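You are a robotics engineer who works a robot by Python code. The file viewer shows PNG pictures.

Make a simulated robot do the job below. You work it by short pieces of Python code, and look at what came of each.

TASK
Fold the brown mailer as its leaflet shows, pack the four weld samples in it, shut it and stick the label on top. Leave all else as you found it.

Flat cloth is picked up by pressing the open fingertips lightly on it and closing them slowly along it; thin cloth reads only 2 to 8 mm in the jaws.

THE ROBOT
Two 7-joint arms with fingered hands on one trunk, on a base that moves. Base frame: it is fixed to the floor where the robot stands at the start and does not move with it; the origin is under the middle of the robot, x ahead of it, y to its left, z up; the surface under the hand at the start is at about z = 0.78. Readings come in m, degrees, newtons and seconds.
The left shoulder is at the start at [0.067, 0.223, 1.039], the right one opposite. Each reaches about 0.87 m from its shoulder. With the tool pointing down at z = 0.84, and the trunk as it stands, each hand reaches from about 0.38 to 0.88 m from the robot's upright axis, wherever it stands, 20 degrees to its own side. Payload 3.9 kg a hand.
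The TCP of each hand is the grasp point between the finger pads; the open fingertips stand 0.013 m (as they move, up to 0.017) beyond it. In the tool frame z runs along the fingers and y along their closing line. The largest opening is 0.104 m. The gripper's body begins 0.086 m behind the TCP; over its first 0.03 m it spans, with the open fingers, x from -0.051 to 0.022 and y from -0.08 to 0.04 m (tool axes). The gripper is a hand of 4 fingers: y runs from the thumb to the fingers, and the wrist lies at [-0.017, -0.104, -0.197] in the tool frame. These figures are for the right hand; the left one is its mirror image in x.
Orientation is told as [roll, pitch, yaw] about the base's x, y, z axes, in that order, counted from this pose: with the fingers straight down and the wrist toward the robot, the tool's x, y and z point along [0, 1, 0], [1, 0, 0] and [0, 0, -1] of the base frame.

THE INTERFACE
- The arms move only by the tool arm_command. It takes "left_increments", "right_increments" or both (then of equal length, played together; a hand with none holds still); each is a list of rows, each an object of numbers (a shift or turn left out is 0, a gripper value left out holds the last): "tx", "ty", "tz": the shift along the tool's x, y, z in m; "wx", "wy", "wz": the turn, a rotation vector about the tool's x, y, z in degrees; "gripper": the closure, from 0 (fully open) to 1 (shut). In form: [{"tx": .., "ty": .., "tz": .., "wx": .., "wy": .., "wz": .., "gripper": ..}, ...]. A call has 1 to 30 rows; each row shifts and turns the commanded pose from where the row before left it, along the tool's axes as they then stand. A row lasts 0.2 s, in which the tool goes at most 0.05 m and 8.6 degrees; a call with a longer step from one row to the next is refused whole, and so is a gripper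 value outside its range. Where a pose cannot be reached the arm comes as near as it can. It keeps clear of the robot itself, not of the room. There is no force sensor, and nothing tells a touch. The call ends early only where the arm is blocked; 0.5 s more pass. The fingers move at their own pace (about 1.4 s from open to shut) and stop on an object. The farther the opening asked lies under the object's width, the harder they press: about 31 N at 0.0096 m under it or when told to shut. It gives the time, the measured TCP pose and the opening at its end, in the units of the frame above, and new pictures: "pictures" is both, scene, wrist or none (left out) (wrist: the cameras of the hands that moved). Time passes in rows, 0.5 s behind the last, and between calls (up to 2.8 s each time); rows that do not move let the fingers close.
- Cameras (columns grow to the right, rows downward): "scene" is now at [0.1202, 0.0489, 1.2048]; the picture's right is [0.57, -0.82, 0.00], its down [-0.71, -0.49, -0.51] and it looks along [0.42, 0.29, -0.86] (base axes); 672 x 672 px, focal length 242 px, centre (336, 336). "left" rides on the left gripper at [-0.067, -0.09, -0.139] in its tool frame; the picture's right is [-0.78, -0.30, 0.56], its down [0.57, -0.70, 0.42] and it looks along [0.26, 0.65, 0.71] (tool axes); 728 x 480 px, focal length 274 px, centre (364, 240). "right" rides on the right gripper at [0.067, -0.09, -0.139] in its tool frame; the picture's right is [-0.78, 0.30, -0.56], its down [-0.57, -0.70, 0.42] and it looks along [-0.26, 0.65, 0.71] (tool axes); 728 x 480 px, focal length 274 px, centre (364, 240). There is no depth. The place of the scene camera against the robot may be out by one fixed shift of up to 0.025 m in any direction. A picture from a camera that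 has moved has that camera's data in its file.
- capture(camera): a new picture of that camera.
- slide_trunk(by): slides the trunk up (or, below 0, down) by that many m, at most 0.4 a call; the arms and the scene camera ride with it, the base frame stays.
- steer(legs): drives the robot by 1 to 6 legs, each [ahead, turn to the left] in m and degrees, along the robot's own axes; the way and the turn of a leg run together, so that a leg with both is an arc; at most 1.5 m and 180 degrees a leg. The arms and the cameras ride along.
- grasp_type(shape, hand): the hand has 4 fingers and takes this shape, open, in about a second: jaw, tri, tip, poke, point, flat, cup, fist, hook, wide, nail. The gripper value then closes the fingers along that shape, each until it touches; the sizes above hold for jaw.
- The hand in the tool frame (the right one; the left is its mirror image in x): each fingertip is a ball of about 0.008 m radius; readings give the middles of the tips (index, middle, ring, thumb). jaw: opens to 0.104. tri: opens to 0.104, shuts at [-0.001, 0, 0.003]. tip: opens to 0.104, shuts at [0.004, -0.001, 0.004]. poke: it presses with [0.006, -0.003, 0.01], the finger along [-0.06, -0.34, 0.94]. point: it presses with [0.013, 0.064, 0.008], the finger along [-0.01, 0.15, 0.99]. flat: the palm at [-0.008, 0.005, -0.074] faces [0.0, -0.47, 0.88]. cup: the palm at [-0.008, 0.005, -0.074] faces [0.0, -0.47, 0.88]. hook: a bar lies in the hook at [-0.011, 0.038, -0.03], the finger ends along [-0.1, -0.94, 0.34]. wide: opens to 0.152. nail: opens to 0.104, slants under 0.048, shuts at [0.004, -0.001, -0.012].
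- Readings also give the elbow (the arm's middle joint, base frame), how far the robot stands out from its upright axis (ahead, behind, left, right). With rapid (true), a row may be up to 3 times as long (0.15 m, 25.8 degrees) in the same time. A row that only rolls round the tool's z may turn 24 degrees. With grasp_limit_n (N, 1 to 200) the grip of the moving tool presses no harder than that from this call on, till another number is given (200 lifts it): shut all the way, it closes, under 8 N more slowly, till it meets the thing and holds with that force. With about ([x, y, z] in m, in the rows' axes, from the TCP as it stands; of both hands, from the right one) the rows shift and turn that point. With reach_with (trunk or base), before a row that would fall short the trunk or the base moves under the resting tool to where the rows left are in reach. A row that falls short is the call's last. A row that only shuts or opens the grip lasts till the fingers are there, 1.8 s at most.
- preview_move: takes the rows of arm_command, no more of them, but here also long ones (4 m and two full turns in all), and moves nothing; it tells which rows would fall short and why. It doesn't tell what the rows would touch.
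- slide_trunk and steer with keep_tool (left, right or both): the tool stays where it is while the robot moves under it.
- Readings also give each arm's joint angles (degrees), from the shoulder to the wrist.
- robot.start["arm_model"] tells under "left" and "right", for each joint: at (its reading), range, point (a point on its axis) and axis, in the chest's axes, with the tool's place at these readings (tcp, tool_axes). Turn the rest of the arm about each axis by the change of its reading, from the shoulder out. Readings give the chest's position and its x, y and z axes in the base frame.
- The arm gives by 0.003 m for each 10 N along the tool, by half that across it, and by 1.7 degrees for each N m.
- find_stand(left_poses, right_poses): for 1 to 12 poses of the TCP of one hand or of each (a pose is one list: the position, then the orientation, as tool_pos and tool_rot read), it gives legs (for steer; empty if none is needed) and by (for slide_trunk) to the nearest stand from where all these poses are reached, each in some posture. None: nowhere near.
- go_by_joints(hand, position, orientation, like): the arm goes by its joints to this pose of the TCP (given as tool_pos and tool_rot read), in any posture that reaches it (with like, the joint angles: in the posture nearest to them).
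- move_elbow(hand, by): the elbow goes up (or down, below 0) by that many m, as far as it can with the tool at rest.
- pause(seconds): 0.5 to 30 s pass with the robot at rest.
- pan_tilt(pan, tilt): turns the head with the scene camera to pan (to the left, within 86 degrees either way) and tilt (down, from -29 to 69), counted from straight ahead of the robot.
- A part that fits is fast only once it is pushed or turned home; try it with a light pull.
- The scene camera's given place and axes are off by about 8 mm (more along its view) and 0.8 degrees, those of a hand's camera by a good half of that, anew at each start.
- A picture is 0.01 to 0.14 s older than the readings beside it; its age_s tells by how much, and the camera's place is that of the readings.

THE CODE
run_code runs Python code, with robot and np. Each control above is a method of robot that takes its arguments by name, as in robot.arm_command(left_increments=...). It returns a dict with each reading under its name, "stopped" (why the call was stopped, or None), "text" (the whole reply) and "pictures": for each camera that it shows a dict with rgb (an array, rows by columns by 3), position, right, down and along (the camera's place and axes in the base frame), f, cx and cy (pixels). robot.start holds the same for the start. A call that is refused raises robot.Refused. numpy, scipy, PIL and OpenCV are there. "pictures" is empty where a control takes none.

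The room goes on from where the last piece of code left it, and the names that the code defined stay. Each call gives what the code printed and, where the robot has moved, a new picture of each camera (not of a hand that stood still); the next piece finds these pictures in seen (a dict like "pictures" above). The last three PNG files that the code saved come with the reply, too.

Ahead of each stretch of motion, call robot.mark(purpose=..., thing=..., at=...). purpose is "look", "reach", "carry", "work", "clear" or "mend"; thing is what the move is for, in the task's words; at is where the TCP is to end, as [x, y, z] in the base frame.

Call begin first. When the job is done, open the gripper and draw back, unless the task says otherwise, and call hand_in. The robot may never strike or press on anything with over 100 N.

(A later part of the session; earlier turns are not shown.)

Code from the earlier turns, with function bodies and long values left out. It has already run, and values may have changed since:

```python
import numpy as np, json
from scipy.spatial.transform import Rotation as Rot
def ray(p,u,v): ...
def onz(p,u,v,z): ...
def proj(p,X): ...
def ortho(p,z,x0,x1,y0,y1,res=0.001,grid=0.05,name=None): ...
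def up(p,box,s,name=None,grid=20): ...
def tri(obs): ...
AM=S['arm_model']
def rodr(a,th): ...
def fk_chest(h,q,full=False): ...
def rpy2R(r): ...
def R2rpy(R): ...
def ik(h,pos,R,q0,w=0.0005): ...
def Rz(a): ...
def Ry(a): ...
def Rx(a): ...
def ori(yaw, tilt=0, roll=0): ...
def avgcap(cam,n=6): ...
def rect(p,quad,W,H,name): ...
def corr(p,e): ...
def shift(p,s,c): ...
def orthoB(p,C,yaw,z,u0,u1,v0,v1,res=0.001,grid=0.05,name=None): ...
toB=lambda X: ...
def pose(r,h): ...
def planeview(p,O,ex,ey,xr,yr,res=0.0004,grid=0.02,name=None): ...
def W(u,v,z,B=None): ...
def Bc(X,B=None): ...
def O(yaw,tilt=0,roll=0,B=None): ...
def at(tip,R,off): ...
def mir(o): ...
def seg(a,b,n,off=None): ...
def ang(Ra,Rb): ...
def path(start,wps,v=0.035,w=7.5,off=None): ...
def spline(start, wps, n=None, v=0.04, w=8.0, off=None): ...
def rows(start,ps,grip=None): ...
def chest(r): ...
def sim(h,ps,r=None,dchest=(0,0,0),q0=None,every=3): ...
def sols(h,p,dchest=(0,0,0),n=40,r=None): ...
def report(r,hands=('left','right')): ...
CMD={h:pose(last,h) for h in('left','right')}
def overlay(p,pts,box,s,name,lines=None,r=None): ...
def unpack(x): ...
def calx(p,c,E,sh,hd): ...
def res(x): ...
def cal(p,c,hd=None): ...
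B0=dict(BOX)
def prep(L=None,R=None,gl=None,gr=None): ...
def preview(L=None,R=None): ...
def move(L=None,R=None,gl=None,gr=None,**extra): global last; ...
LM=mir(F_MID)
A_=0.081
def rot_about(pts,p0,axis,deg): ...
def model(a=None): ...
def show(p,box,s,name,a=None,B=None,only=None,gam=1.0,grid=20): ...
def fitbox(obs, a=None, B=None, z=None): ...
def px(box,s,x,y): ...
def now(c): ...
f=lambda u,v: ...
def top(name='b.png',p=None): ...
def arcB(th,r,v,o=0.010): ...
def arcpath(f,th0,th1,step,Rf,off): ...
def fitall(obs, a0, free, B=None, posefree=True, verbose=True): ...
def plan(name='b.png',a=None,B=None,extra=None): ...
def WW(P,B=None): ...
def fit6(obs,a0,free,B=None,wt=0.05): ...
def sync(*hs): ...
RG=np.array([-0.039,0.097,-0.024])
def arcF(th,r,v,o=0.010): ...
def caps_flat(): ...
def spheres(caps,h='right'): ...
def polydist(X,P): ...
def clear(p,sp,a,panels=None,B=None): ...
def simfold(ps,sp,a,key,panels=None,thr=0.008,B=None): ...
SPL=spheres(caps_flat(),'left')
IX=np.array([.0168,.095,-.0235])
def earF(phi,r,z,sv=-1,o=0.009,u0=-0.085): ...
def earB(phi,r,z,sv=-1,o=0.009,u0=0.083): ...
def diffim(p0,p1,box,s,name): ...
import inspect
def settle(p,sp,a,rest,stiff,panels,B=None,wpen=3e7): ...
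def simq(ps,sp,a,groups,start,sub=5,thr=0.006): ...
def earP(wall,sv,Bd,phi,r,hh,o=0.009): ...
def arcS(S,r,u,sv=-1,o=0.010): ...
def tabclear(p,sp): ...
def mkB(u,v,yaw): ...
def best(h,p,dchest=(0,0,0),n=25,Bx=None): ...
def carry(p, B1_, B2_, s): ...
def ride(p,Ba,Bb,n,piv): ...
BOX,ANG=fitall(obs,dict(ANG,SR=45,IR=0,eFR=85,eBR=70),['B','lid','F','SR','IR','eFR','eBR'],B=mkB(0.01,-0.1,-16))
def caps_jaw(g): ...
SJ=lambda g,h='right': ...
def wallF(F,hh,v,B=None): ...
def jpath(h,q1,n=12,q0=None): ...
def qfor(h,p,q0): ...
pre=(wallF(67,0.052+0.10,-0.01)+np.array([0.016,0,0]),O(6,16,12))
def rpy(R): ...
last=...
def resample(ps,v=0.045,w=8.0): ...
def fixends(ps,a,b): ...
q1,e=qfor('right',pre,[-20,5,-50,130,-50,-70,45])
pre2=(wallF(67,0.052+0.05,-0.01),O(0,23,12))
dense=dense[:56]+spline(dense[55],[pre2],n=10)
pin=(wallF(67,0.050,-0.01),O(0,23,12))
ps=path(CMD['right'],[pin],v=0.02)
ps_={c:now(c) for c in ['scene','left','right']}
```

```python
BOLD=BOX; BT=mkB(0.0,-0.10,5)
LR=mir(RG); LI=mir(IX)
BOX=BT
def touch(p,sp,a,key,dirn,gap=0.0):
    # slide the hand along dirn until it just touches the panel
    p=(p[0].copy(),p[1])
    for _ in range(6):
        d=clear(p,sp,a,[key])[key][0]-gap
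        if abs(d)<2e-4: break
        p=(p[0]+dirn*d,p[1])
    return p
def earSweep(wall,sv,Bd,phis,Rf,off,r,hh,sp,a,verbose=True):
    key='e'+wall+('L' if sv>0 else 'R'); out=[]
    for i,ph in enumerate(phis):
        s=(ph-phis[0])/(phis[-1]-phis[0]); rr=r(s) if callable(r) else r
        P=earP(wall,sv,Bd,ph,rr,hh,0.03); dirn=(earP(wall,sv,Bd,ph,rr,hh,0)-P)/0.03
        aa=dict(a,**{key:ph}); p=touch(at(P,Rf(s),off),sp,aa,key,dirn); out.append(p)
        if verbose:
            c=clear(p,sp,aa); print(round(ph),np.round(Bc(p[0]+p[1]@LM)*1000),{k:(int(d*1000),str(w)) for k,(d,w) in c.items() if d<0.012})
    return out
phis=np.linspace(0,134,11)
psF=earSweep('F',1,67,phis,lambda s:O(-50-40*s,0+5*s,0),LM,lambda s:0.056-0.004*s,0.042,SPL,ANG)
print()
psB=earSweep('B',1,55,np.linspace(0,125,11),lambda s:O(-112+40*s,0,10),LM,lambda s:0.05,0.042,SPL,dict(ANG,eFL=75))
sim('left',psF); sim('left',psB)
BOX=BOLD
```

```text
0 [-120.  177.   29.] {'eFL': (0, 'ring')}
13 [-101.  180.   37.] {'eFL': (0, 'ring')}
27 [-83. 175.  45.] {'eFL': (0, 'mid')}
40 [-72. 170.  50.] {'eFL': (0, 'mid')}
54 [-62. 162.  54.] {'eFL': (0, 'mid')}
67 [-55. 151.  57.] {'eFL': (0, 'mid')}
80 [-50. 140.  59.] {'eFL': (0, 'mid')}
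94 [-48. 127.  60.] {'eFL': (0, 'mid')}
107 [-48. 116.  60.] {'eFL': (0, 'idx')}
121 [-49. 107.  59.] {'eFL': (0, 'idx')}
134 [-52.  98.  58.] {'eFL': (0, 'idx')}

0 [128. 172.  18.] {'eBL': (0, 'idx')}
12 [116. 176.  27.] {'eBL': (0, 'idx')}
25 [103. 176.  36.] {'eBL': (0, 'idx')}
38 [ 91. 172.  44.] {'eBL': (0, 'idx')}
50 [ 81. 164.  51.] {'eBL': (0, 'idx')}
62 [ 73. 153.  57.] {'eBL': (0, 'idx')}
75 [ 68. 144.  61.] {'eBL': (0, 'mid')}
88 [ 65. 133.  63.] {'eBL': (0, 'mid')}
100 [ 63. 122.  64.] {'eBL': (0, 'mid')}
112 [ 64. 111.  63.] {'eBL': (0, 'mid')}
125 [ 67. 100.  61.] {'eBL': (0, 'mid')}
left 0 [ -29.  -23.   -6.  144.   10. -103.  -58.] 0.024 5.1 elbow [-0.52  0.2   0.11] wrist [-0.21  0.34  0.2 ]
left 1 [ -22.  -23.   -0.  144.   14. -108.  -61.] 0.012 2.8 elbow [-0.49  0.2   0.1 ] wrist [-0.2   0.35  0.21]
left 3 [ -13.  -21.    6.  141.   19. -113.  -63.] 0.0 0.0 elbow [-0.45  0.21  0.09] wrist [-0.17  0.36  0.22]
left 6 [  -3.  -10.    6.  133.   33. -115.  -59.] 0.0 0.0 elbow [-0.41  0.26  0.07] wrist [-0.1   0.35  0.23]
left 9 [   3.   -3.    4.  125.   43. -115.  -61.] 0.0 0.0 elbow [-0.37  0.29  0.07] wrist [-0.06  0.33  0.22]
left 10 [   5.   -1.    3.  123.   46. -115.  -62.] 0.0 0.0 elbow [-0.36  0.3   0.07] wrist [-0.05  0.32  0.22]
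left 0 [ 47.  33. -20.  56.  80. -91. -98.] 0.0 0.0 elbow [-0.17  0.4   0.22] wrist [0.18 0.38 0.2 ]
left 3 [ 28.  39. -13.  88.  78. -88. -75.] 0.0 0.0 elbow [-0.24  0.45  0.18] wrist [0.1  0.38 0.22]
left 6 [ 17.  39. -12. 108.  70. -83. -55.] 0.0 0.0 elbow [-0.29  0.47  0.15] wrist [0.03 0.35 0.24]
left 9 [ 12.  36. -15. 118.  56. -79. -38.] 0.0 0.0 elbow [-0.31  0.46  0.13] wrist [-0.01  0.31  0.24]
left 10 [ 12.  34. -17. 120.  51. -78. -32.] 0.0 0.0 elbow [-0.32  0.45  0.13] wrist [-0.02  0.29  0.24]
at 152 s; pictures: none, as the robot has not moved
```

```python
LEAF=np.array([[0.07,0.34,0],[0.07,0.77,0],[0.197,0.77,0.24],[0.197,0.34,0.24]])
def armsim(h,ps,sp=None,q0=None,every=2,dchest=(0,0,0)):
    cp,cR=chest(last); cp=cp+cR@np.array(dchest); q=np.array(last[h+'_joint angles'] if q0 is None else q0,float); rg=np.array(AM[h]['range'],float)
    for i,p in enumerate(ps):
        q,e,er=ik(h,cR.T@(p[0]-cp),cR.T@p[1],q); pts=fk_chest(h,q,True)[2]@cR.T+cp
        X=Bc(np.linspace(pts[3],pts[5],12),B0); dl=(polydist(X,LEAF)-0.055).min()
        if sp is not None: dl=min(dl,(polydist(Bc(p[0]+sp[0]@p[1].T,B0),LEAF)-sp[1]).min())
        if i%every==0 or i==len(ps)-1 or e>0.002: print(h,i,np.round(q).astype(int).tolist(),'err',round(e,3),'margin',round(np.minimum(q-rg[:,0],rg[:,1]-q).min()),'wrist',np.round(Bc(pts[5],B0),2),'leaf',int(dl*1000))
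    return q
BT=mkB(0.005,-0.105,3); BOX=BT
psF=earSweep('F',1,67,phis,lambda s:O(-74-18*s,10,0),LR,lambda s:0.056-0.012*s,0.042,SPL,ANG)
armsim('left',psF,SPL)
psB=earSweep('B',1,55,np.linspace(0,125,11),lambda s:O(-86+16*s,0,10),LI,lambda s:0.055,0.042,SPL,dict(ANG,eFL=75))
armsim('left',psB,SPL)
BOX=BOLD
```

```text
0 [-130.  161.   30.] {'eFL': (0, 'ring')}
13 [-119.  161.   35.] {'eFL': (0, 'ring')}
27 [-108.  159.   40.] {'eFL': (0, 'ring')}
40 [-98. 153.  44.] {'eFL': (0, 'ring')}
54 [-91. 146.  48.] {'eFL': (0, 'ring')}
67 [-86. 138.  50.] {'eFL': (0, 'mid')}
80 [-83. 134.  51.] {'eFL': (0, 'mid')}
94 [-80. 129.  53.] {'F': (8, 'idx'), 'eFL': (0, 'mid')}
107 [-77. 123.  54.] {'F': (3, 'idx'), 'eFL': (0, 'mid')}
121 [-74. 118.  56.] {'F': (0, 'idx'), 'eFL': (0, 'idx')}
134 [-70. 113.  57.] {'F': (0, 'idx'), 'eFL': (0, 'idx')}
left 0 [-28, 35, 0, 140, 70, -74, -51] err 0.0 margin 4 wrist [-0.21  0.28  0.17] leaf 273
left 2 [-20, 37, 0, 135, 74, -78, -51] err 0.0 margin 9 wrist [-0.17  0.28  0.18] leaf 246
left 4 [-13, 38, -2, 131, 76, -80, -51] err 0.0 margin 13 wrist [-0.14  0.27  0.19] leaf 223
left 6 [-7, 38, -5, 128, 78, -82, -52] err 0.0 margin 16 wrist [-0.11  0.26  0.19] leaf 208
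left 8 [-3, 38, -7, 125, 79, -84, -53] err 0.0 margin 19 wrist [-0.09  0.25  0.19] leaf 194
left 10 [2, 37, -8, 122, 81, -86, -55] err 0.0 margin 22 wrist [-0.07  0.24  0.2 ] leaf 181
0 [149. 169.  23.] {'eBL': (0, 'idx')}
12 [135. 171.  33.] {'eBL': (0, 'idx')}
25 [122. 169.  42.] {'eBL': (0, 'idx')}
38 [113. 165.  49.] {'eBL': (0, 'idx')}
50 [105. 159.  54.] {'eBL': (0, 'idx')}
62 [ 98. 151.  59.] {'eBL': (0, 'idx')}
75 [ 93. 141.  62.] {'eBL': (0, 'idx')}
88 [ 91. 132.  65.] {'eBL': (0, 'mid')}
100 [ 89. 126.  66.] {'eBL': (0, 'mid')}
112 [ 87. 118.  67.] {'eBL': (0, 'mid')}
125 [ 87. 110.  67.] {'eBL': (0, 'mid')}
left 0 [33, 35, -17, 79, 72, -79, -68] err 0.0 margin 36 wrist [0.09 0.28 0.2 ] leaf 41
left 2 [26, 38, -14, 93, 70, -79, -60] err 0.0 margin 36 wrist [0.06 0.27 0.22] leaf 78
left 4 [21, 38, -14, 102, 67, -79, -52] err 0.0 margin 36 wrist [0.03 0.26 0.23] leaf 112
left 6 [19, 38, -14, 108, 63, -79, -45] err 0.0 margin 36 wrist [0.01 0.23 0.24] leaf 143
left 8 [17, 36, -16, 112, 58, -78, -38] err 0.0 margin 32 wrist [-0.01  0.21  0.24] leaf 167
left 10 [17, 35, -18, 115, 53, -77, -33] err 0.0 margin 29 wrist [-0.02  0.19  0.24] leaf 188
at 152 s; pictures: none, as the robot has not moved
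```

```python
def earSweep(wall,sv,Bd,phis,Rf,offf,r,hh,sp,a,verbose=True):
    key='e'+wall+('L' if sv>0 else 'R'); out=[]
    for i,ph in enumerate(phis):
        s=(ph-phis[0])/(phis[-1]-phis[0]); rr=r(s) if callable(r) else r
        P=earP(wall,sv,Bd,ph,rr,hh,0.03); dirn=(earP(wall,sv,Bd,ph,rr,hh,0)-P)/0.03
        aa=dict(a,**{key:ph}); p=touch(at(P,Rf(s),offf(s)),sp,aa,key,dirn); out.append(p)
        if verbose:
            c=clear(p,sp,aa); print(round(ph),np.round(Bc(p[0]+p[1]@LM)*1000),{k:(int(d*1000),str(w)) for k,(d,w) in c.items() if d<0.012})
    return out
sm=lambda s:(lambda x:x*x*(3-2*x))(np.clip(s,0,1))
BT=mkB(0.015,-0.105,3); BOX=BT
psF=earSweep('F',1,67,np.linspace(0,130,10),lambda s:O(-78-20*s,10,0),lambda s:LR+(LM-LR)*sm((s-0.15)/0.6),0.056,0.042,SPL,ANG)
stF=psF[0]; tipF=Bc(stF[0]+stF[1]@LM)
w2=[at(W(-0.035,0.222,0.05),O(-86,10,0),LM),at(W(-0.125,0.215,0.036),O(-80,10,0),LM),at(W(*(tipF+[-0.012,0.012,0])),stF[1],LM)]
BOX=BOLD
up1=(CMD['left'][0]+np.array([0,0,0.022]),CMD['left'][1]); up2=at(W(0.032,0.03,0.03),O(-78,0,-2),LM)
psL=[up1]+spline(up1,[up2,at(W(0.01,0.12,0.05),O(-72,6,0),LM)]+w2,v=0.036,off=LM)
n0=3; nr=7
psR=[CMD['right']]*n0+ride(CMD['right'],BOLD,BT,nr,(-0.1,-0.01,0))
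psR=[(p[0]-np.array([0,0,0.001*(i>=n0+nr-1)]),p[1]) for i,p in enumerate(psR)]
def boxat(i):
    s=np.clip((i-n0+1)/nr,0,1); s=s*s*(3-2*s)*0.5+0.5*s; dy=BT['yaw']-BOLD['yaw']; pa=W(-0.1,-0.01,0,BOLD); pb=W(-0.1,-0.01,0,BT)
    return {'C':pa+(pb-pa)*s+Rz(dy*s)@(BOLD['C']-pa),'yaw':BOLD['yaw']+dy*s}
for i,p in enumerate(psL):
    c=clear(p,SPL,ANG,B=boxat(i)); print(i,np.round(Bc(p[0]+p[1]@LM,boxat(i))*1000),{k:(int(d*1000),str(w)) for k,(d,w) in c.items() if d<0.02})
armsim('left',psL+psF,SPL,every=3); armsim('right',psR,every=3)
preview(L=psL+psF,R=psR)
```

```text
0 [-131.  163.   30.] {'eFL': (0, 'ring')}
14 [-119.  164.   36.] {'eFL': (0, 'ring')}
29 [-106.  163.   41.] {'eFL': (0, 'ring')}
43 [-91. 161.  46.] {'eFL': (0, 'ring')}
58 [-74. 156.  52.] {'eFL': (0, 'ring')}
72 [-58. 145.  57.] {'eFL': (0, 'mid')}
87 [-48. 134.  60.] {'eFL': (0, 'mid')}
101 [-45. 120.  61.] {'eFL': (0, 'mid')}
116 [-47. 106.  60.] {'eFL': (0, 'mid')}
130 [-51.  95.  58.] {'eFL': (0, 'idx')}
0 [46. 21.  4.] {'base': (-3, 'mid'), 'B': (4, 'ring')}
1 [30. 32. 32.] {}
2 [23. 64. 43.] {}
3 [19. 97. 48.] {}
4 [ 12. 130.  50.] {}
5 [ -3. 159.  50.] {}
6 [-18. 185.  50.] {}
7 [-35. 208.  50.] {}
8 [-55. 222.  49.] {}
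9 [-79. 228.  46.] {}
10 [-109.  224.   40.] {}
11 [-131.  205.   34.] {'eFL': (15, 'ring')}
12 [-143.  175.   30.] {'eFL': (11, 'ring')}
left 0 [33, 25, -27, 87, 70, -84, -52] err 0.0 margin 31 wrist [0.07 0.12 0.18] leaf 174
left 3 [27, 33, -17, 95, 77, -88, -57] err 0.0 margin 27 wrist [0.06 0.22 0.21] leaf 109
left 6 [12, 39, -4, 103, 84, -89, -62] err 0.0 margin 26 wrist [-0.    0.32  0.2 ] leaf 103
left 9 [-10, 40, 8, 120, 86, -88, -62] err 0.0 margin 24 wrist [-0.11  0.35  0.19] leaf 181
left 12 [-26, 34, 3, 137, 75, -79, -56] err 0.0 margin 7 wrist [-0.19  0.29  0.17] leaf 260
left 15 [-14, 36, 0, 130, 78, -83, -55] err 0.0 margin 14 wrist [-0.14  0.29  0.18] leaf 217
left 18 [2, 36, -4, 118, 81, -88, -57] err 0.0 margin 26 wrist [-0.06  0.27  0.2 ] leaf 162
left 21 [11, 34, -10, 112, 81, -90, -58] err 0.0 margin 25 wrist [-0.02  0.23  0.2 ] leaf 147
left 22 [13, 33, -12, 111, 81, -91, -59] err 0.0 margin 24 wrist [-0.01  0.22  0.2 ] leaf 149
right 0 [-8, 16, -59, 122, -53, -78, 80] err 0.0 margin 22 wrist [-0.27 -0.07  0.18] leaf 508
right 3 [-8, 18, -59, 123, -52, -76, 79] err 0.0 margin 21 wrist [-0.27 -0.08  0.18] leaf 515
right 6 [-9, 28, -55, 130, -43, -67, 75] err 0.0 margin 14 wrist [-0.26 -0.13  0.18] leaf 551
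right 9 [-10, 36, -50, 134, -34, -59, 72] err 0.0 margin 10 wrist [-0.26 -0.17  0.18] leaf 580
rows 23 every row is in reach
left fingertips at the last pose, as now bent (base frame): [[0.278, 0.176, 0.844], [0.308, 0.17, 0.842], [0.333, 0.185, 0.844], [0.245, 0.212, 0.86]]
right fingertips at the last pose, as now bent (base frame): [[0.3, 0.063, 0.826], [0.307, 0.047, 0.823], [0.314, 0.029, 0.825], [0.29, 0.052, 0.822]]
at 152 s; pictures: scene
```

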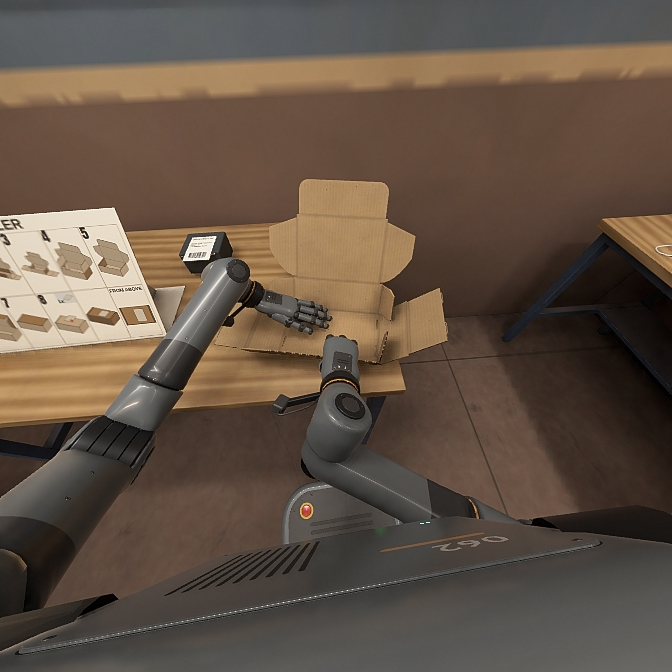

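```python
robot.mark(purpose='reach',thing='left front ear of the mailer',at=list(map(float,psL[-1][0])))
BOX=BT
r=move(L=psL,R=psR)
ps_={c:now(c) for c in ['scene','left','right']}
show(ps_['scene'],(180,150,460,420),3.5,'s.png',a=ANG,grid=20)
show(ps_['right'],(0,0,728,480),1.5,'r.png',a=ANG,grid=40,gam=.8)
```

```text
t 155.6 stopped None
  >> left joints allow a turn about the tool's z of: [180.0, -30.0]
  >> right joints allow a turn about the tool's z of: [60.0, -240.0]
left err mm [-0.6  0.8  1.4] deg 0.4 w 0.0 q [-26.  35.   4. 137.  76. -79. -56.]
   tips(box mm) [[-172, 181, 37], [-144, 176, 33], [-119, 190, 36], [-206, 216, 53]] tool [[-15.4, 95.2, -24.0], [10.9, 104.6, -18.9], [38.7, 96.8, -23.6], [-41.4, 56.9, -47.0]]
right err mm [ 4.  -1.   2.1] deg 0.4 w 0.0 q [-10.  36. -50. 134. -33. -59.  70.]
   tips(box mm) [[-90, -3, 47], [-90, -22, 44], [-92, -41, 45], [-103, -10, 43]] tool [[7.8, 6.4, 4.1], [-11.2, 6.1, 3.7], [-30.2, 6.6, -1.4], [0.3, -6.8, 2.1]]
at 156 s; pictures: scene, right, left, s.png, r.png
```

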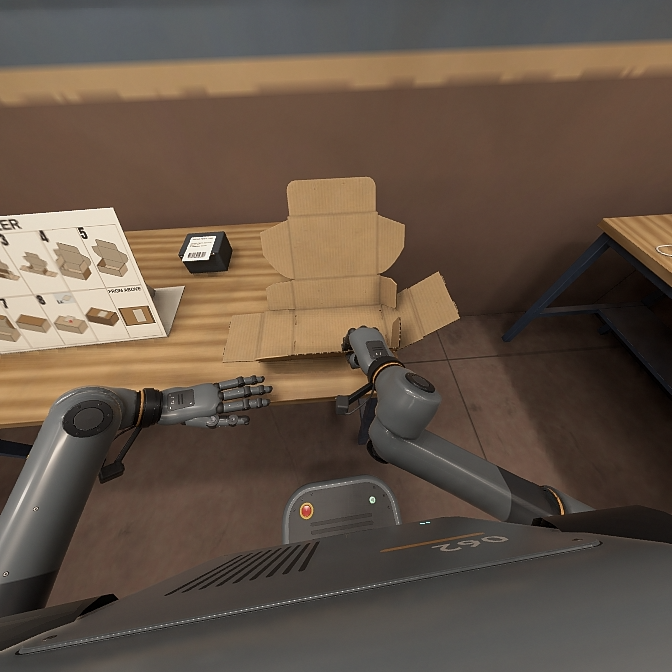

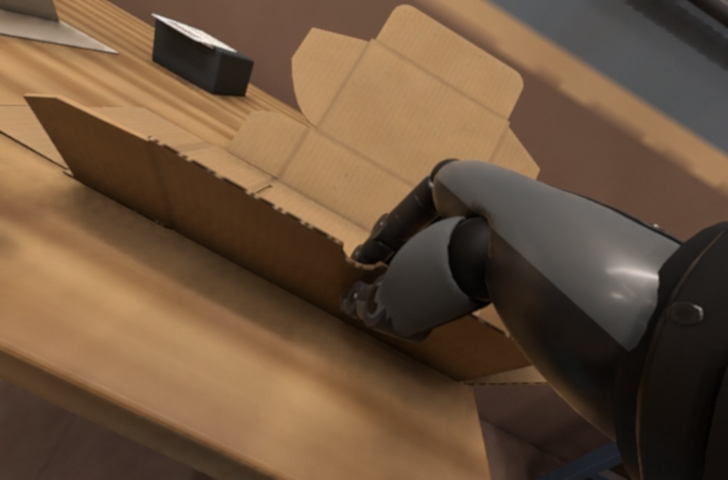

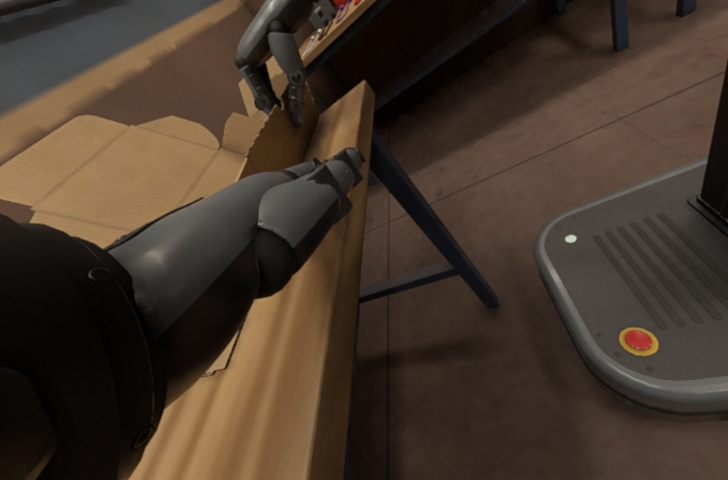

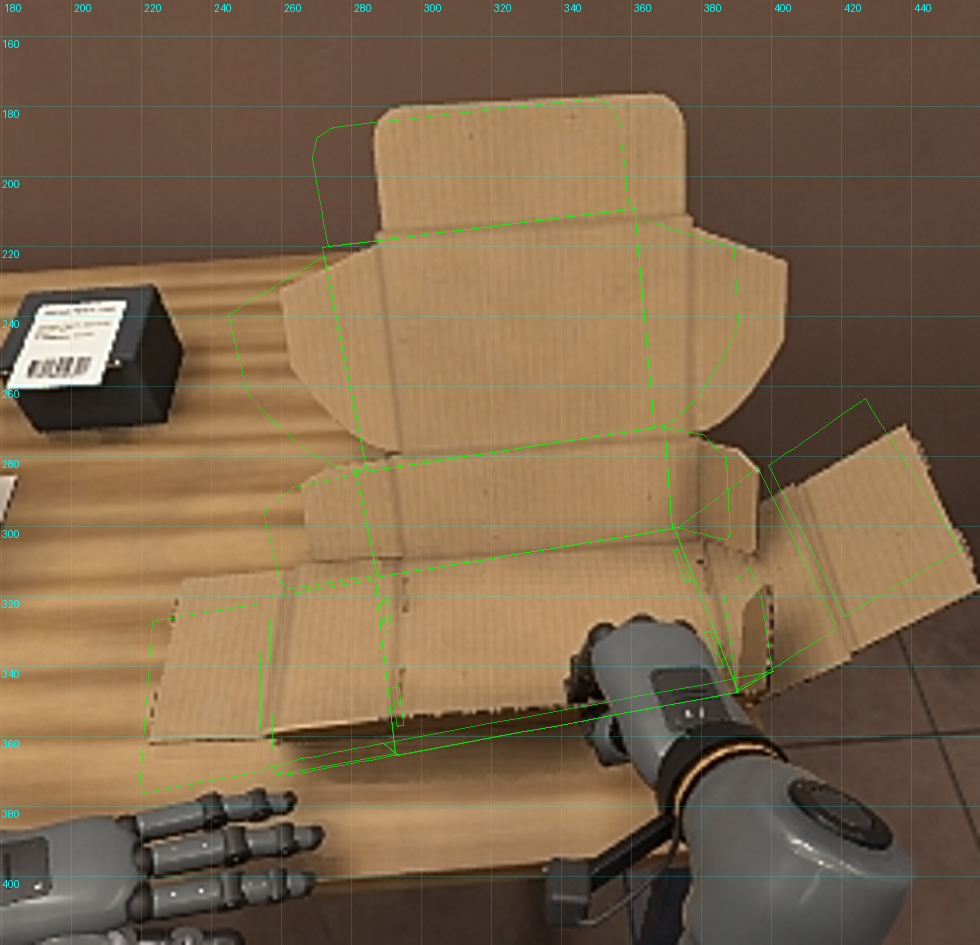

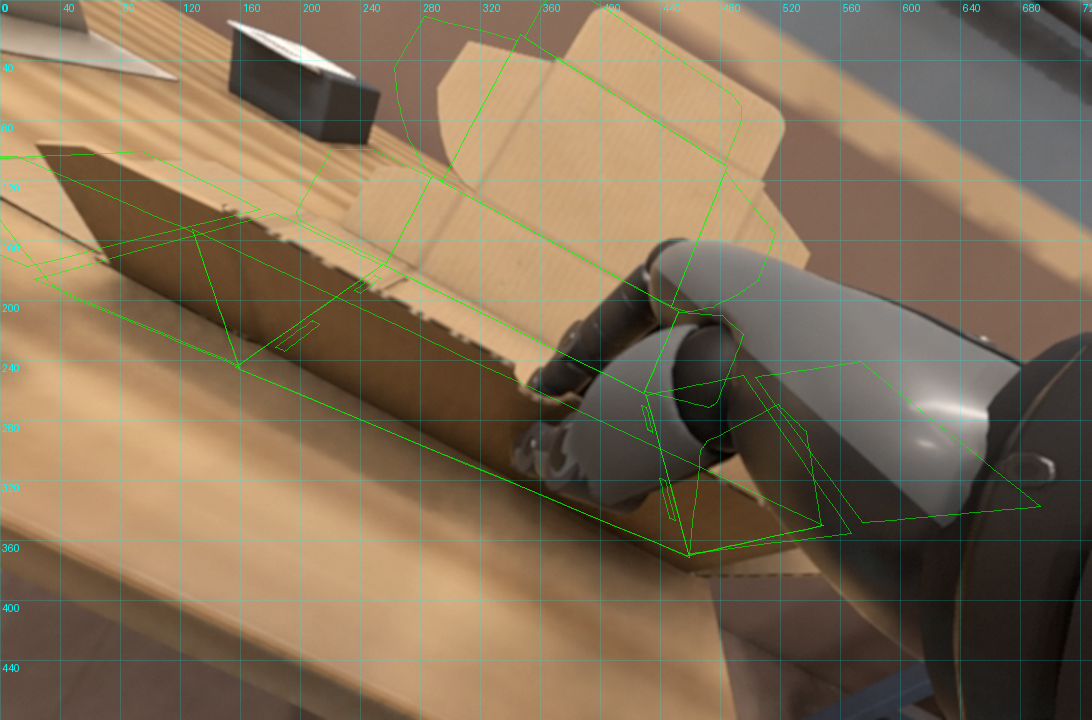

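```python
S_,R_=ps_['scene'],ps_['right']
z=lambda x,y:(180+x/3.5-.5,150+y/3.5-.5); zr=lambda x,y:(x/1.5-.5,y/1.5-.5)
obs=[(S_,z(378,232),'lid',2),(S_,z(692,215),'lid',1),(S_,z(281,288),'dL',5),(S_,z(787,260),'dR',5),(S_,z(182,579),'IL',2),(S_,z(150,743),'IL',1),
(S_,z(905,425),'IR',2),(S_,z(759,468),'eBR',3),(S_,z(402,557),'base',2),(S_,z(850,661),'SR',1),
(R_,zr(468,41),'dL',5),(R_,zr(810,253),'dR',5),(R_,zr(36,144),'eFL',3),(R_,zr(251,338),'base',3),(R_,zr(692,573),'base',0)]
BOX,ANG=fitall(obs,ANG,['B','lid','F','SR','IR','eBR'],B=BT)
show(S_,(180,150,460,420),3.5,'s.png',a=ANG,grid=20)
show(R_,(0,0,728,480),1.5,'r.png',a=ANG,grid=40,gam=.8)
report(last)
```

```text
box in B0 [ 0.0178 -0.1106  0.    ] -4.51 {'B': np.float64(54.3), 'lid': np.float64(0.4), 'F': np.float64(66.7), 'SR': np.float64(36.5), 'IR': np.float64(8.8), 'eBR': np.float64(64.8)} res [-2.  -0.9 -1.7 -0.7 -1.7 -0.1 -0.6  0.1 -1.  -0.4 -2.4 -0.8 -0.8  0.7
  0.   0.  -2.1  0.1 -0.6  0.2  0.1  1.4  1.5  0.4 -0.1 -0.2  3.2  4.
 -3.7  1.7]
t 155.6 stopped None
  >> left joints allow a turn about the tool's z of: [180.0, -30.0]
  >> right joints allow a turn about the tool's z of: [60.0, -240.0]
left err mm [-0.7  0.7  1.4] deg 0.4 w 0.0 q [-26.  35.   4. 137.  76. -79. -56.]
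   tips(box mm) [[-197, 162, 37], [-169, 161, 33], [-146, 178, 36], [-236, 193, 53]] tool [[-15.4, 95.2, -24.0], [10.9, 104.6, -18.9], [38.7, 96.8, -23.6], [-41.4, 56.9, -47.0]]
right err mm [ 4.1 -0.4  2.1] deg 0.4 w 0.0 q [-10.  36. -50. 134. -33. -59.  70.]
   tips(box mm) [[-92, -9, 47], [-90, -28, 44], [-89, -48, 45], [-104, -18, 43]] tool [[7.8, 6.4, 4.1], [-11.2, 6.1, 3.7], [-30.2, 6.6, -1.4], [0.3, -6.8, 2.1]]
at 156 s; pictures: s.png, r.png
```

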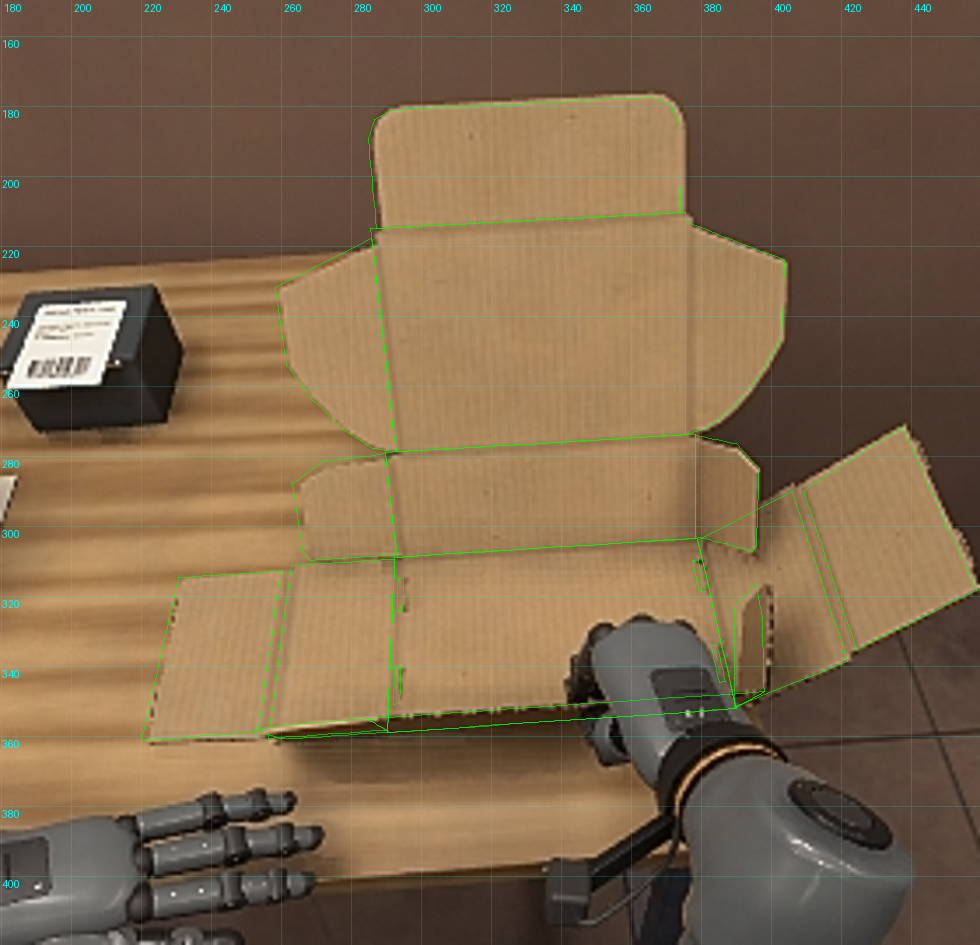

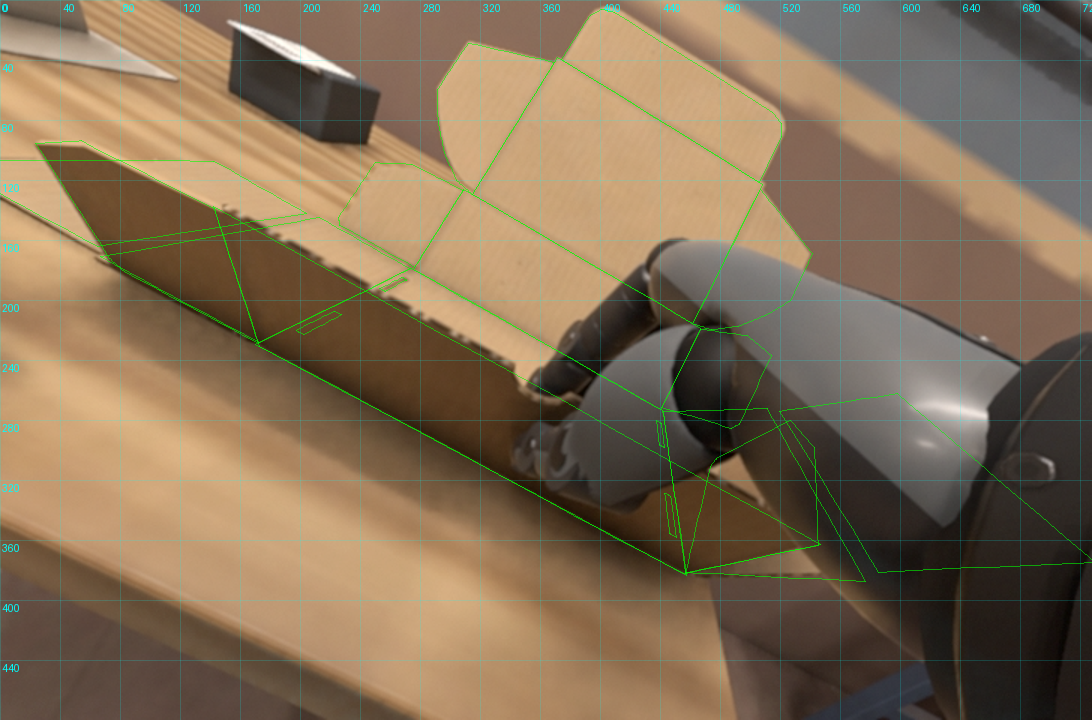

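```python
def about(p,P0,axis,deg):
    Q=Rot.from_rotvec(np.radians(deg)*np.asarray(axis,float)).as_matrix(); return (P0+Q@(p[0]-P0),Q@p[1])
vax=lambda:Rz(BOX['yaw'])@np.array([0,1.,0]); uax=lambda:Rz(BOX['yaw'])@np.array([1.,0,0])
psR=[about(CMD['right'],W(-A_,0,0),vax(),d) for d in (4,8,12)]
psR[-1]=(psR[-1][0]+np.array([0,0,-0.001])+uax()*0.002,psR[-1][1])
ANG['F']=80
psF=earSweep('F',1,80,np.linspace(0,132,10),lambda s:O(-76-20*s,10,0),lambda s:LR+(LM-LR)*sm((s-0.15)/0.6),0.056,0.042,SPL,ANG)
psL=path(CMD['left'],[psF[0]],v=0.015,off=LM); print(len(psL))
for p in psL: print(clear(p,SPL,ANG,['eFL']))
armsim('left',psL+psF,SPL,every=4); armsim('right',psR)
preview(L=psL+psF[1:],R=psR)
```

```text
0 [-122.  162.   35.] {'eFL': (0, 'ring')}
15 [-108.  163.   37.] {'eFL': (0, 'ring')}
29 [-95. 162.  40.] {'eFL': (0, 'ring')}
44 [-79. 160.  43.] {'eFL': (0, 'ring')}
59 [-61. 154.  46.] {'eFL': (0, 'ring')}
73 [-45. 144.  49.] {'eFL': (0, 'mid')}
88 [-35. 133.  51.] {'eFL': (0, 'mid')}
103 [-32. 118.  51.] {'eFL': (0, 'mid')}
117 [-35. 104.  51.] {'eFL': (0, 'idx')}
132 [-37.  96.  50.] {'eFL': (0, 'idx')}
4
{'eFL': (np.float64(0.035658126275093426), np.str_('ring'))}
{'eFL': (np.float64(0.02375824349734372), np.str_('ring'))}
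{'eFL': (np.float64(0.011872126721865463), np.str_('ring'))}
{'eFL': (np.float64(-3.209238430557093e-17), np.str_('ring'))}
left 0 [-23, 36, 3, 135, 76, -80, -56] err 0.0 margin 9 wrist [-0.18  0.29  0.17] leaf 246
left 4 [-12, 37, 1, 127, 79, -83, -57] err 0.0 margin 17 wrist [-0.12  0.3   0.17] leaf 202
left 8 [7, 37, -5, 111, 84, -89, -62] err 0.0 margin 26 wrist [-0.03  0.29  0.19] leaf 126
left 12 [20, 33, -13, 100, 84, -92, -65] err 0.0 margin 23 wrist [0.03 0.23 0.19] leaf 110
left 13 [22, 32, -14, 99, 84, -93, -66] err 0.0 margin 22 wrist [0.04 0.22 0.19] leaf 113
right 0 [-8, 36, -49, 135, -27, -63, 68] err 0.0 margin 9 wrist [-0.24 -0.18  0.19] leaf 577
right 2 [-3, 34, -46, 136, -13, -72, 64] err 0.0 margin 8 wrist [-0.21 -0.18  0.21] leaf 570
rows 13 every row is in reach
left fingertips at the last pose, as now bent (base frame): [[0.308, 0.187, 0.836], [0.335, 0.18, 0.832], [0.362, 0.191, 0.836], [0.278, 0.227, 0.851]]
right fingertips at the last pose, as now bent (base frame): [[0.311, 0.066, 0.828], [0.316, 0.049, 0.824], [0.322, 0.03, 0.824], [0.301, 0.056, 0.826]]
at 156 s; pictures: scene
```

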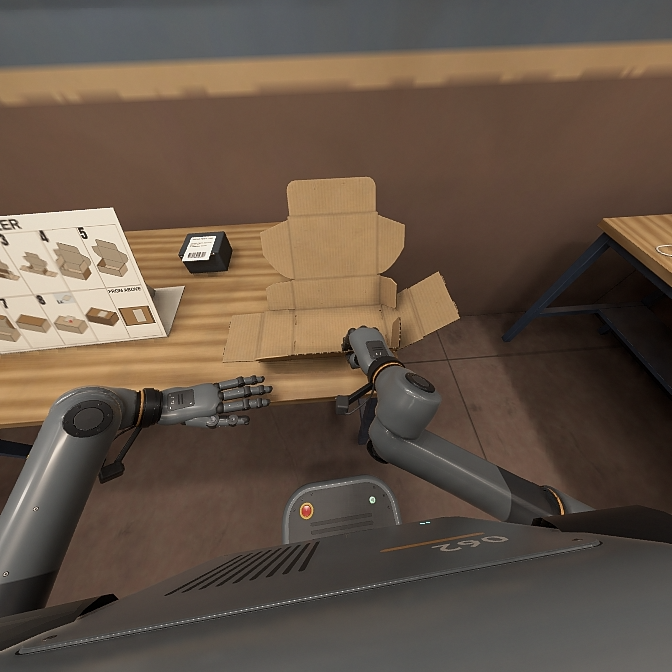

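```python
robot.mark(purpose='work',thing='left front ear of the mailer',at=list(map(float,psF[-1][0])))
r=move(L=psL+psF[1:],R=psR)
ps_={c:now(c) for c in ['scene','left','right']}
a=dict(ANG,eFL=132)
show(ps_['scene'],(180,150,460,420),3.5,'s.png',a=a,grid=20)
show(ps_['right'],(0,0,728,480),1.5,'r.png',a=a,grid=40,gam=.8)
```

```text
t 158.6 stopped None
  >> left joints allow a turn about the tool's z of: [130.0, -170.0]
  >> right joints allow a turn about the tool's z of: [70.0, -330.0]
left err mm [0.2 0.7 1.3] deg 0.6 w 0.0 q [ 22.  33. -14.  98.  85. -93. -66.]
   tips(box mm) [[-62, 110, 56], [-37, 95, 55], [-7, 103, 57], [-83, 155, 73]] tool [[-15.4, 95.1, -23.2], [10.8, 107.2, -19.5], [39.2, 96.7, -23.8], [-41.4, 56.9, -47.0]]
right err mm [ 2.3 -1.3  1.6] deg 0.4 w 0.0 q [ -2.  33. -46. 136. -12. -73.  63.]
   tips(box mm) [[-82, -10, 48], [-81, -29, 44], [-80, -49, 44], [-95, -19, 46]] tool [[7.8, 6.4, 4.1], [-11.2, 6.1, 3.7], [-30.6, 6.4, -0.6], [0.3, -6.8, 2.1]]
at 159 s; pictures: scene, right, left, s.png, r.png
```

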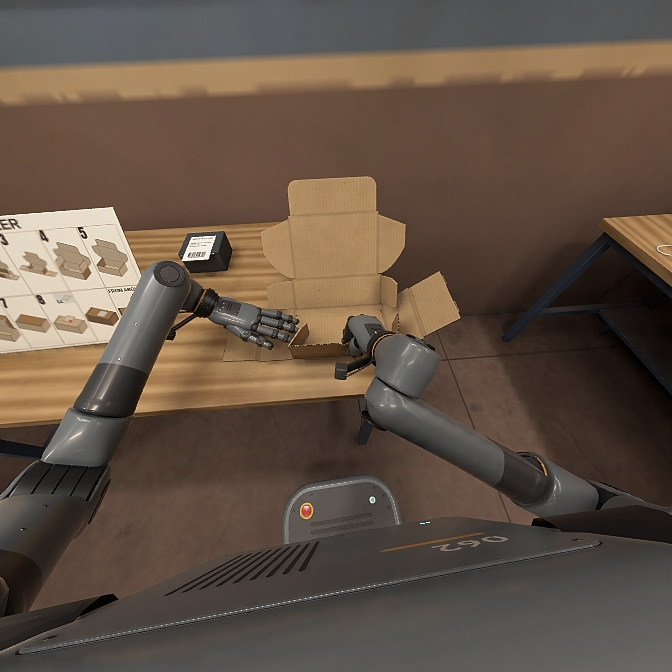

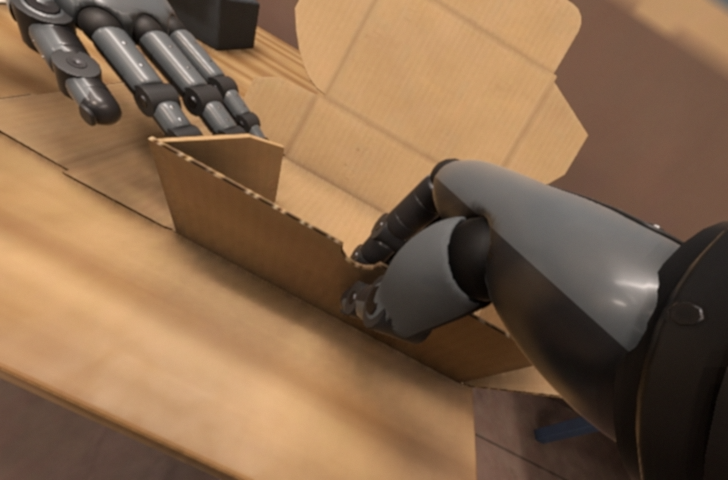

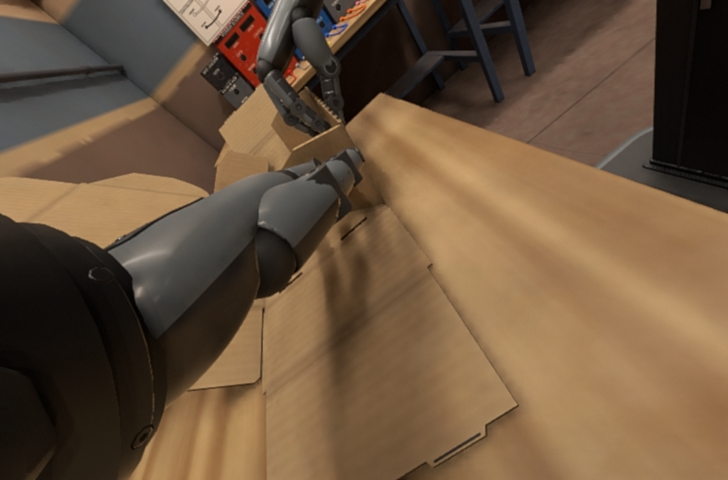

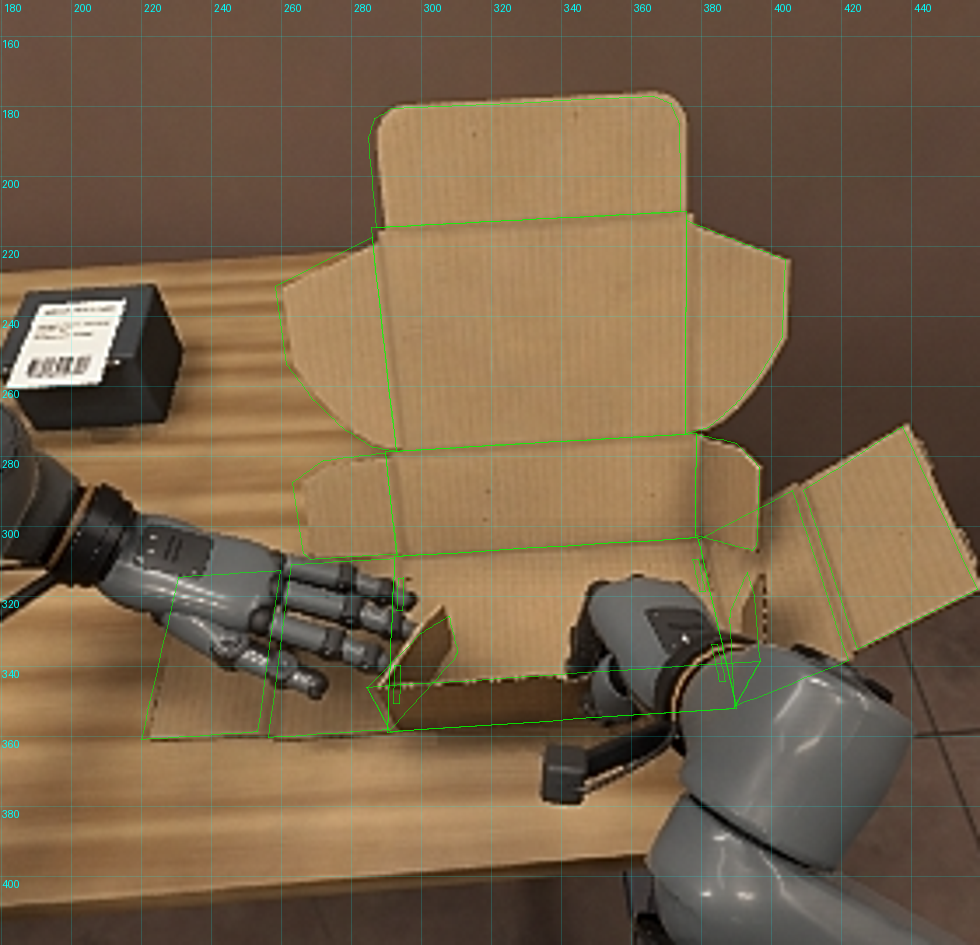

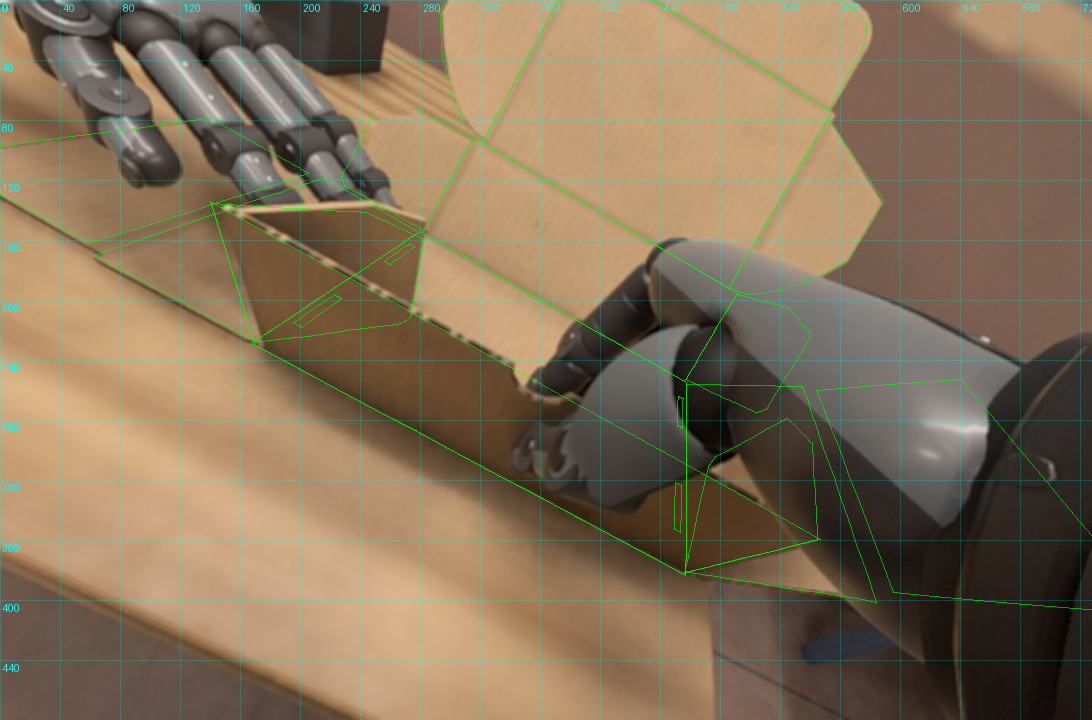

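```python
BOX={'C':BOX['C']+Rz(BOX['yaw'])@np.array([0.0005,-0.002,0]),'yaw':BOX['yaw']}
ANG.update(F=81,eFL=76,SR=39,IR=4)
psB=earSweep('B',1,54,np.linspace(0,122,10),lambda s:O(-79+8*s,-5,10),lambda s:LI+(LM-LI)*sm((s-0.2)/0.6),0.056,0.042,SPL,ANG)
st=psB[0]; tp=Bc(st[0]+st[1]@LM)
wps=[at(W(-0.025,0.16,0.052),O(-92,8,0),LM),at(W(0.02,0.213,0.05),O(-86,2,4),LM),at(W(0.10,0.218,0.04),O(-80,-4,9),LM),at(W(tp[0]+0.008,0.205,tp[2]),st[1],LM),at(W(*(tp+[0.006,0.004,-0.002])),st[1],LM)]
psL=spline(CMD['left'],wps,v=0.034,off=LM)
for i,p in enumerate(psL):
    c=clear(p,SPL,ANG); print(i,np.round(Bc(p[0]+p[1]@LM)*1000),{k:(int(d*1000),str(w)) for k,(d,w) in c.items() if d<0.02},tabclear(p,SPL))
armsim('left',psL+psB,SPL,every=2)
preview(L=psL+psB[1:])
```

```text
0 [154. 174.  19.] {'eBL': (0, 'idx')}
14 [138. 176.  30.] {'eBL': (0, 'idx')}
27 [123. 174.  41.] {'eBL': (0, 'idx')}
41 [109. 169.  49.] {'eBL': (0, 'idx')}
54 [ 95. 164.  55.] {'eBL': (0, 'idx')}
68 [ 79. 155.  61.] {'eBL': (0, 'idx')}
81 [ 66. 140.  65.] {'eBL': (0, 'idx')}
95 [ 60. 126.  67.] {'eBL': (0, 'mid')}
108 [ 60. 113.  67.] {'eFL': (10, 'th'), 'eBL': (0, 'mid')}
122 [ 63. 100.  65.] {'eBL': (0, 'mid')}
0 [-32. 128.  52.] {'eFL': (-7, 'mid')} (46, 'mid')
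1 [-25. 159.  52.] {'eFL': (11, 'mid')} (47, 'mid')
2 [-12. 186.  52.] {} (46, 'mid')
3 [ 11. 208.  51.] {} (45, 'mid')
4 [ 40. 218.  48.] {} (43, 'mid')
5 [ 70. 221.  45.] {} (39, 'mid')
6 [101. 218.  40.] {'eBL': (13, 'mid')} (34, 'mid')
7 [130. 212.  31.] {'eBL': (11, 'idx')} (26, 'mid')
8 [159. 206.  20.] {} (15, 'mid')
9 [160. 178.  17.] {'eBL': (7, 'idx')} (11, 'mid')
left 0 [21, 35, -12, 98, 85, -94, -67] err 0.0 margin 21 wrist [0.04 0.25 0.2 ] leaf 95
left 2 [21, 39, -8, 96, 84, -94, -68] err 0.0 margin 21 wrist [0.04 0.3  0.21] leaf 77
left 4 [25, 40, -10, 91, 79, -90, -68] err 0.0 margin 25 wrist [0.06 0.31 0.23] leaf 63
left 6 [33, 38, -15, 83, 71, -85, -67] err 0.0 margin 30 wrist [0.09 0.29 0.23] leaf 46
left 8 [44, 32, -19, 64, 69, -80, -72] err 0.0 margin 35 wrist [0.14 0.27 0.21] leaf 24
left 10 [42, 31, -21, 70, 66, -79, -67] err 0.0 margin 36 wrist [0.14 0.24 0.21] leaf 56
left 12 [35, 34, -18, 84, 65, -82, -59] err 0.0 margin 33 wrist [0.1  0.24 0.24] leaf 77
left 14 [29, 35, -17, 96, 64, -84, -52] err 0.0 margin 31 wrist [0.06 0.23 0.25] leaf 110
left 16 [25, 36, -17, 106, 61, -85, -45] err 0.0 margin 30 wrist [0.03 0.21 0.26] leaf 153
left 18 [24, 34, -20, 110, 57, -84, -39] err 0.0 margin 31 wrist [0.01 0.18 0.26] leaf 182
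left 19 [25, 32, -21, 109, 55, -84, -37] err 0.0 margin 31 wrist [0.01 0.16 0.26] leaf 192
rows 19 every row is in reach
left fingertips at the last pose, as now bent (base frame): [[0.405, 0.196, 0.846], [0.434, 0.2, 0.847], [0.453, 0.222, 0.855], [0.361, 0.213, 0.869]]
at 159 s; pictures: scene
```

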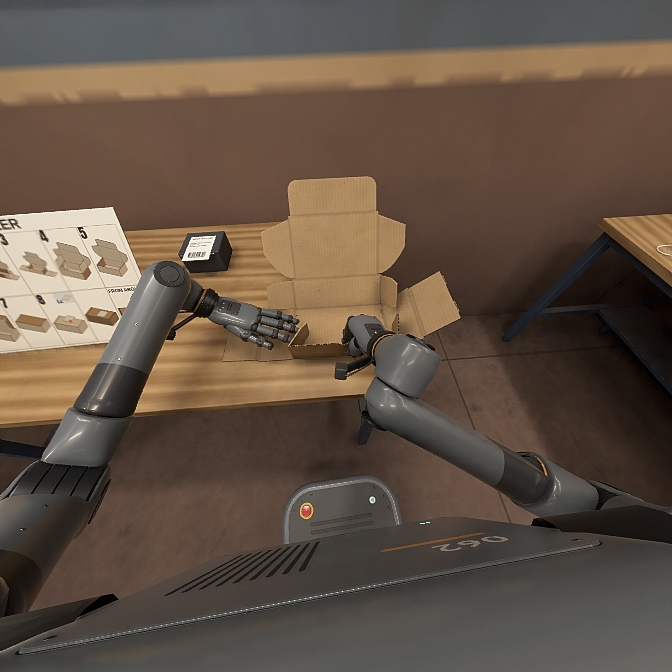

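```python
psB=earSweep('B',1,54,np.linspace(0,122,10),lambda s:O(-75+4*s,-12+7*s,10),lambda s:LI+(LM-LI)*sm((s-0.2)/0.6),0.056,0.044,SPL,ANG)
st=psB[0]; tp=Bc(st[0]+st[1]@LM)
wps=[at(W(-0.025,0.16,0.052),O(-92,8,0),LM),at(W(0.02,0.213,0.05),O(-84,0,4),LM),at(W(0.10,0.219,0.04),O(-76,-10,9),LM),at(W(tp[0]+0.008,0.207,tp[2]),st[1],LM),at(W(*(tp+[0.006,0.004,-0.002])),st[1],LM)]
psL=spline(CMD['left'],wps,v=0.034,off=LM)
for i,p in enumerate(psL):
    c=clear(p,SPL,ANG); print(i,np.round(Bc(p[0]+p[1]@LM)*1000),{k:(int(d*1000),str(w)) for k,(d,w) in c.items() if d<0.02},tabclear(p,SPL))
armsim('left',psL+psB,SPL,every=2)
```

```text
0 [160. 177.  16.] {'eBL': (0, 'idx')}
14 [142. 180.  29.] {'eBL': (0, 'idx')}
27 [126. 177.  41.] {'eBL': (0, 'idx')}
41 [111. 171.  50.] {'eBL': (0, 'idx')}
54 [ 96. 166.  56.] {'eBL': (0, 'idx')}
68 [ 80. 157.  62.] {'eBL': (0, 'idx')}
81 [ 67. 141.  67.] {'eBL': (0, 'idx')}
95 [ 61. 126.  69.] {'eBL': (0, 'mid')}
108 [ 61. 113.  69.] {'eBL': (0, 'mid')}
122 [ 64. 100.  66.] {'eBL': (0, 'mid')}
0 [-32. 129.  52.] {'eFL': (-7, 'mid')} (46, 'mid')
1 [-25. 160.  52.] {'eFL': (12, 'mid')} (47, 'mid')
2 [-11. 187.  52.] {} (46, 'mid')
3 [ 12. 209.  50.] {} (45, 'mid')
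4 [ 42. 219.  48.] {} (43, 'mid')
5 [ 73. 221.  44.] {} (39, 'mid')
6 [104. 218.  39.] {'eBL': (13, 'mid')} (34, 'mid')
7 [134. 213.  30.] {'eBL': (9, 'idx')} (24, 'mid')
8 [163. 208.  18.] {} (13, 'mid')
9 [166. 181.  14.] {'eBL': (6, 'th')} (9, 'mid')
left 0 [21, 35, -12, 98, 85, -94, -67] err 0.0 margin 21 wrist [0.04 0.25 0.2 ] leaf 95
left 2 [20, 40, -8, 98, 84, -93, -67] err 0.0 margin 22 wrist [0.04 0.3  0.21] leaf 82
left 4 [24, 41, -11, 95, 75, -90, -63] err 0.0 margin 25 wrist [0.05 0.3  0.24] leaf 79
left 6 [32, 39, -17, 89, 65, -85, -57] err 0.0 margin 30 wrist [0.08 0.26 0.25] leaf 74
left 8 [43, 33, -23, 71, 62, -80, -61] err 0.0 margin 35 wrist [0.14 0.24 0.23] leaf 55
left 10 [42, 31, -24, 74, 59, -80, -57] err 0.0 margin 35 wrist [0.13 0.21 0.23] leaf 86
left 12 [35, 35, -21, 88, 60, -84, -52] err 0.0 margin 31 wrist [0.09 0.22 0.25] leaf 101
left 14 [30, 36, -19, 98, 60, -85, -47] err 0.0 margin 30 wrist [0.06 0.21 0.26] leaf 128
left 16 [25, 36, -18, 107, 59, -86, -41] err 0.0 margin 29 wrist [0.03 0.2  0.27] leaf 164
left 18 [25, 34, -20, 110, 56, -85, -38] err 0.0 margin 30 wrist [0.01 0.17 0.27] leaf 186
left 19 [25, 33, -21, 109, 55, -84, -37] err 0.0 margin 31 wrist [0.01 0.16 0.26] leaf 192
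at 159 s; pictures: none, as the robot has not moved
```

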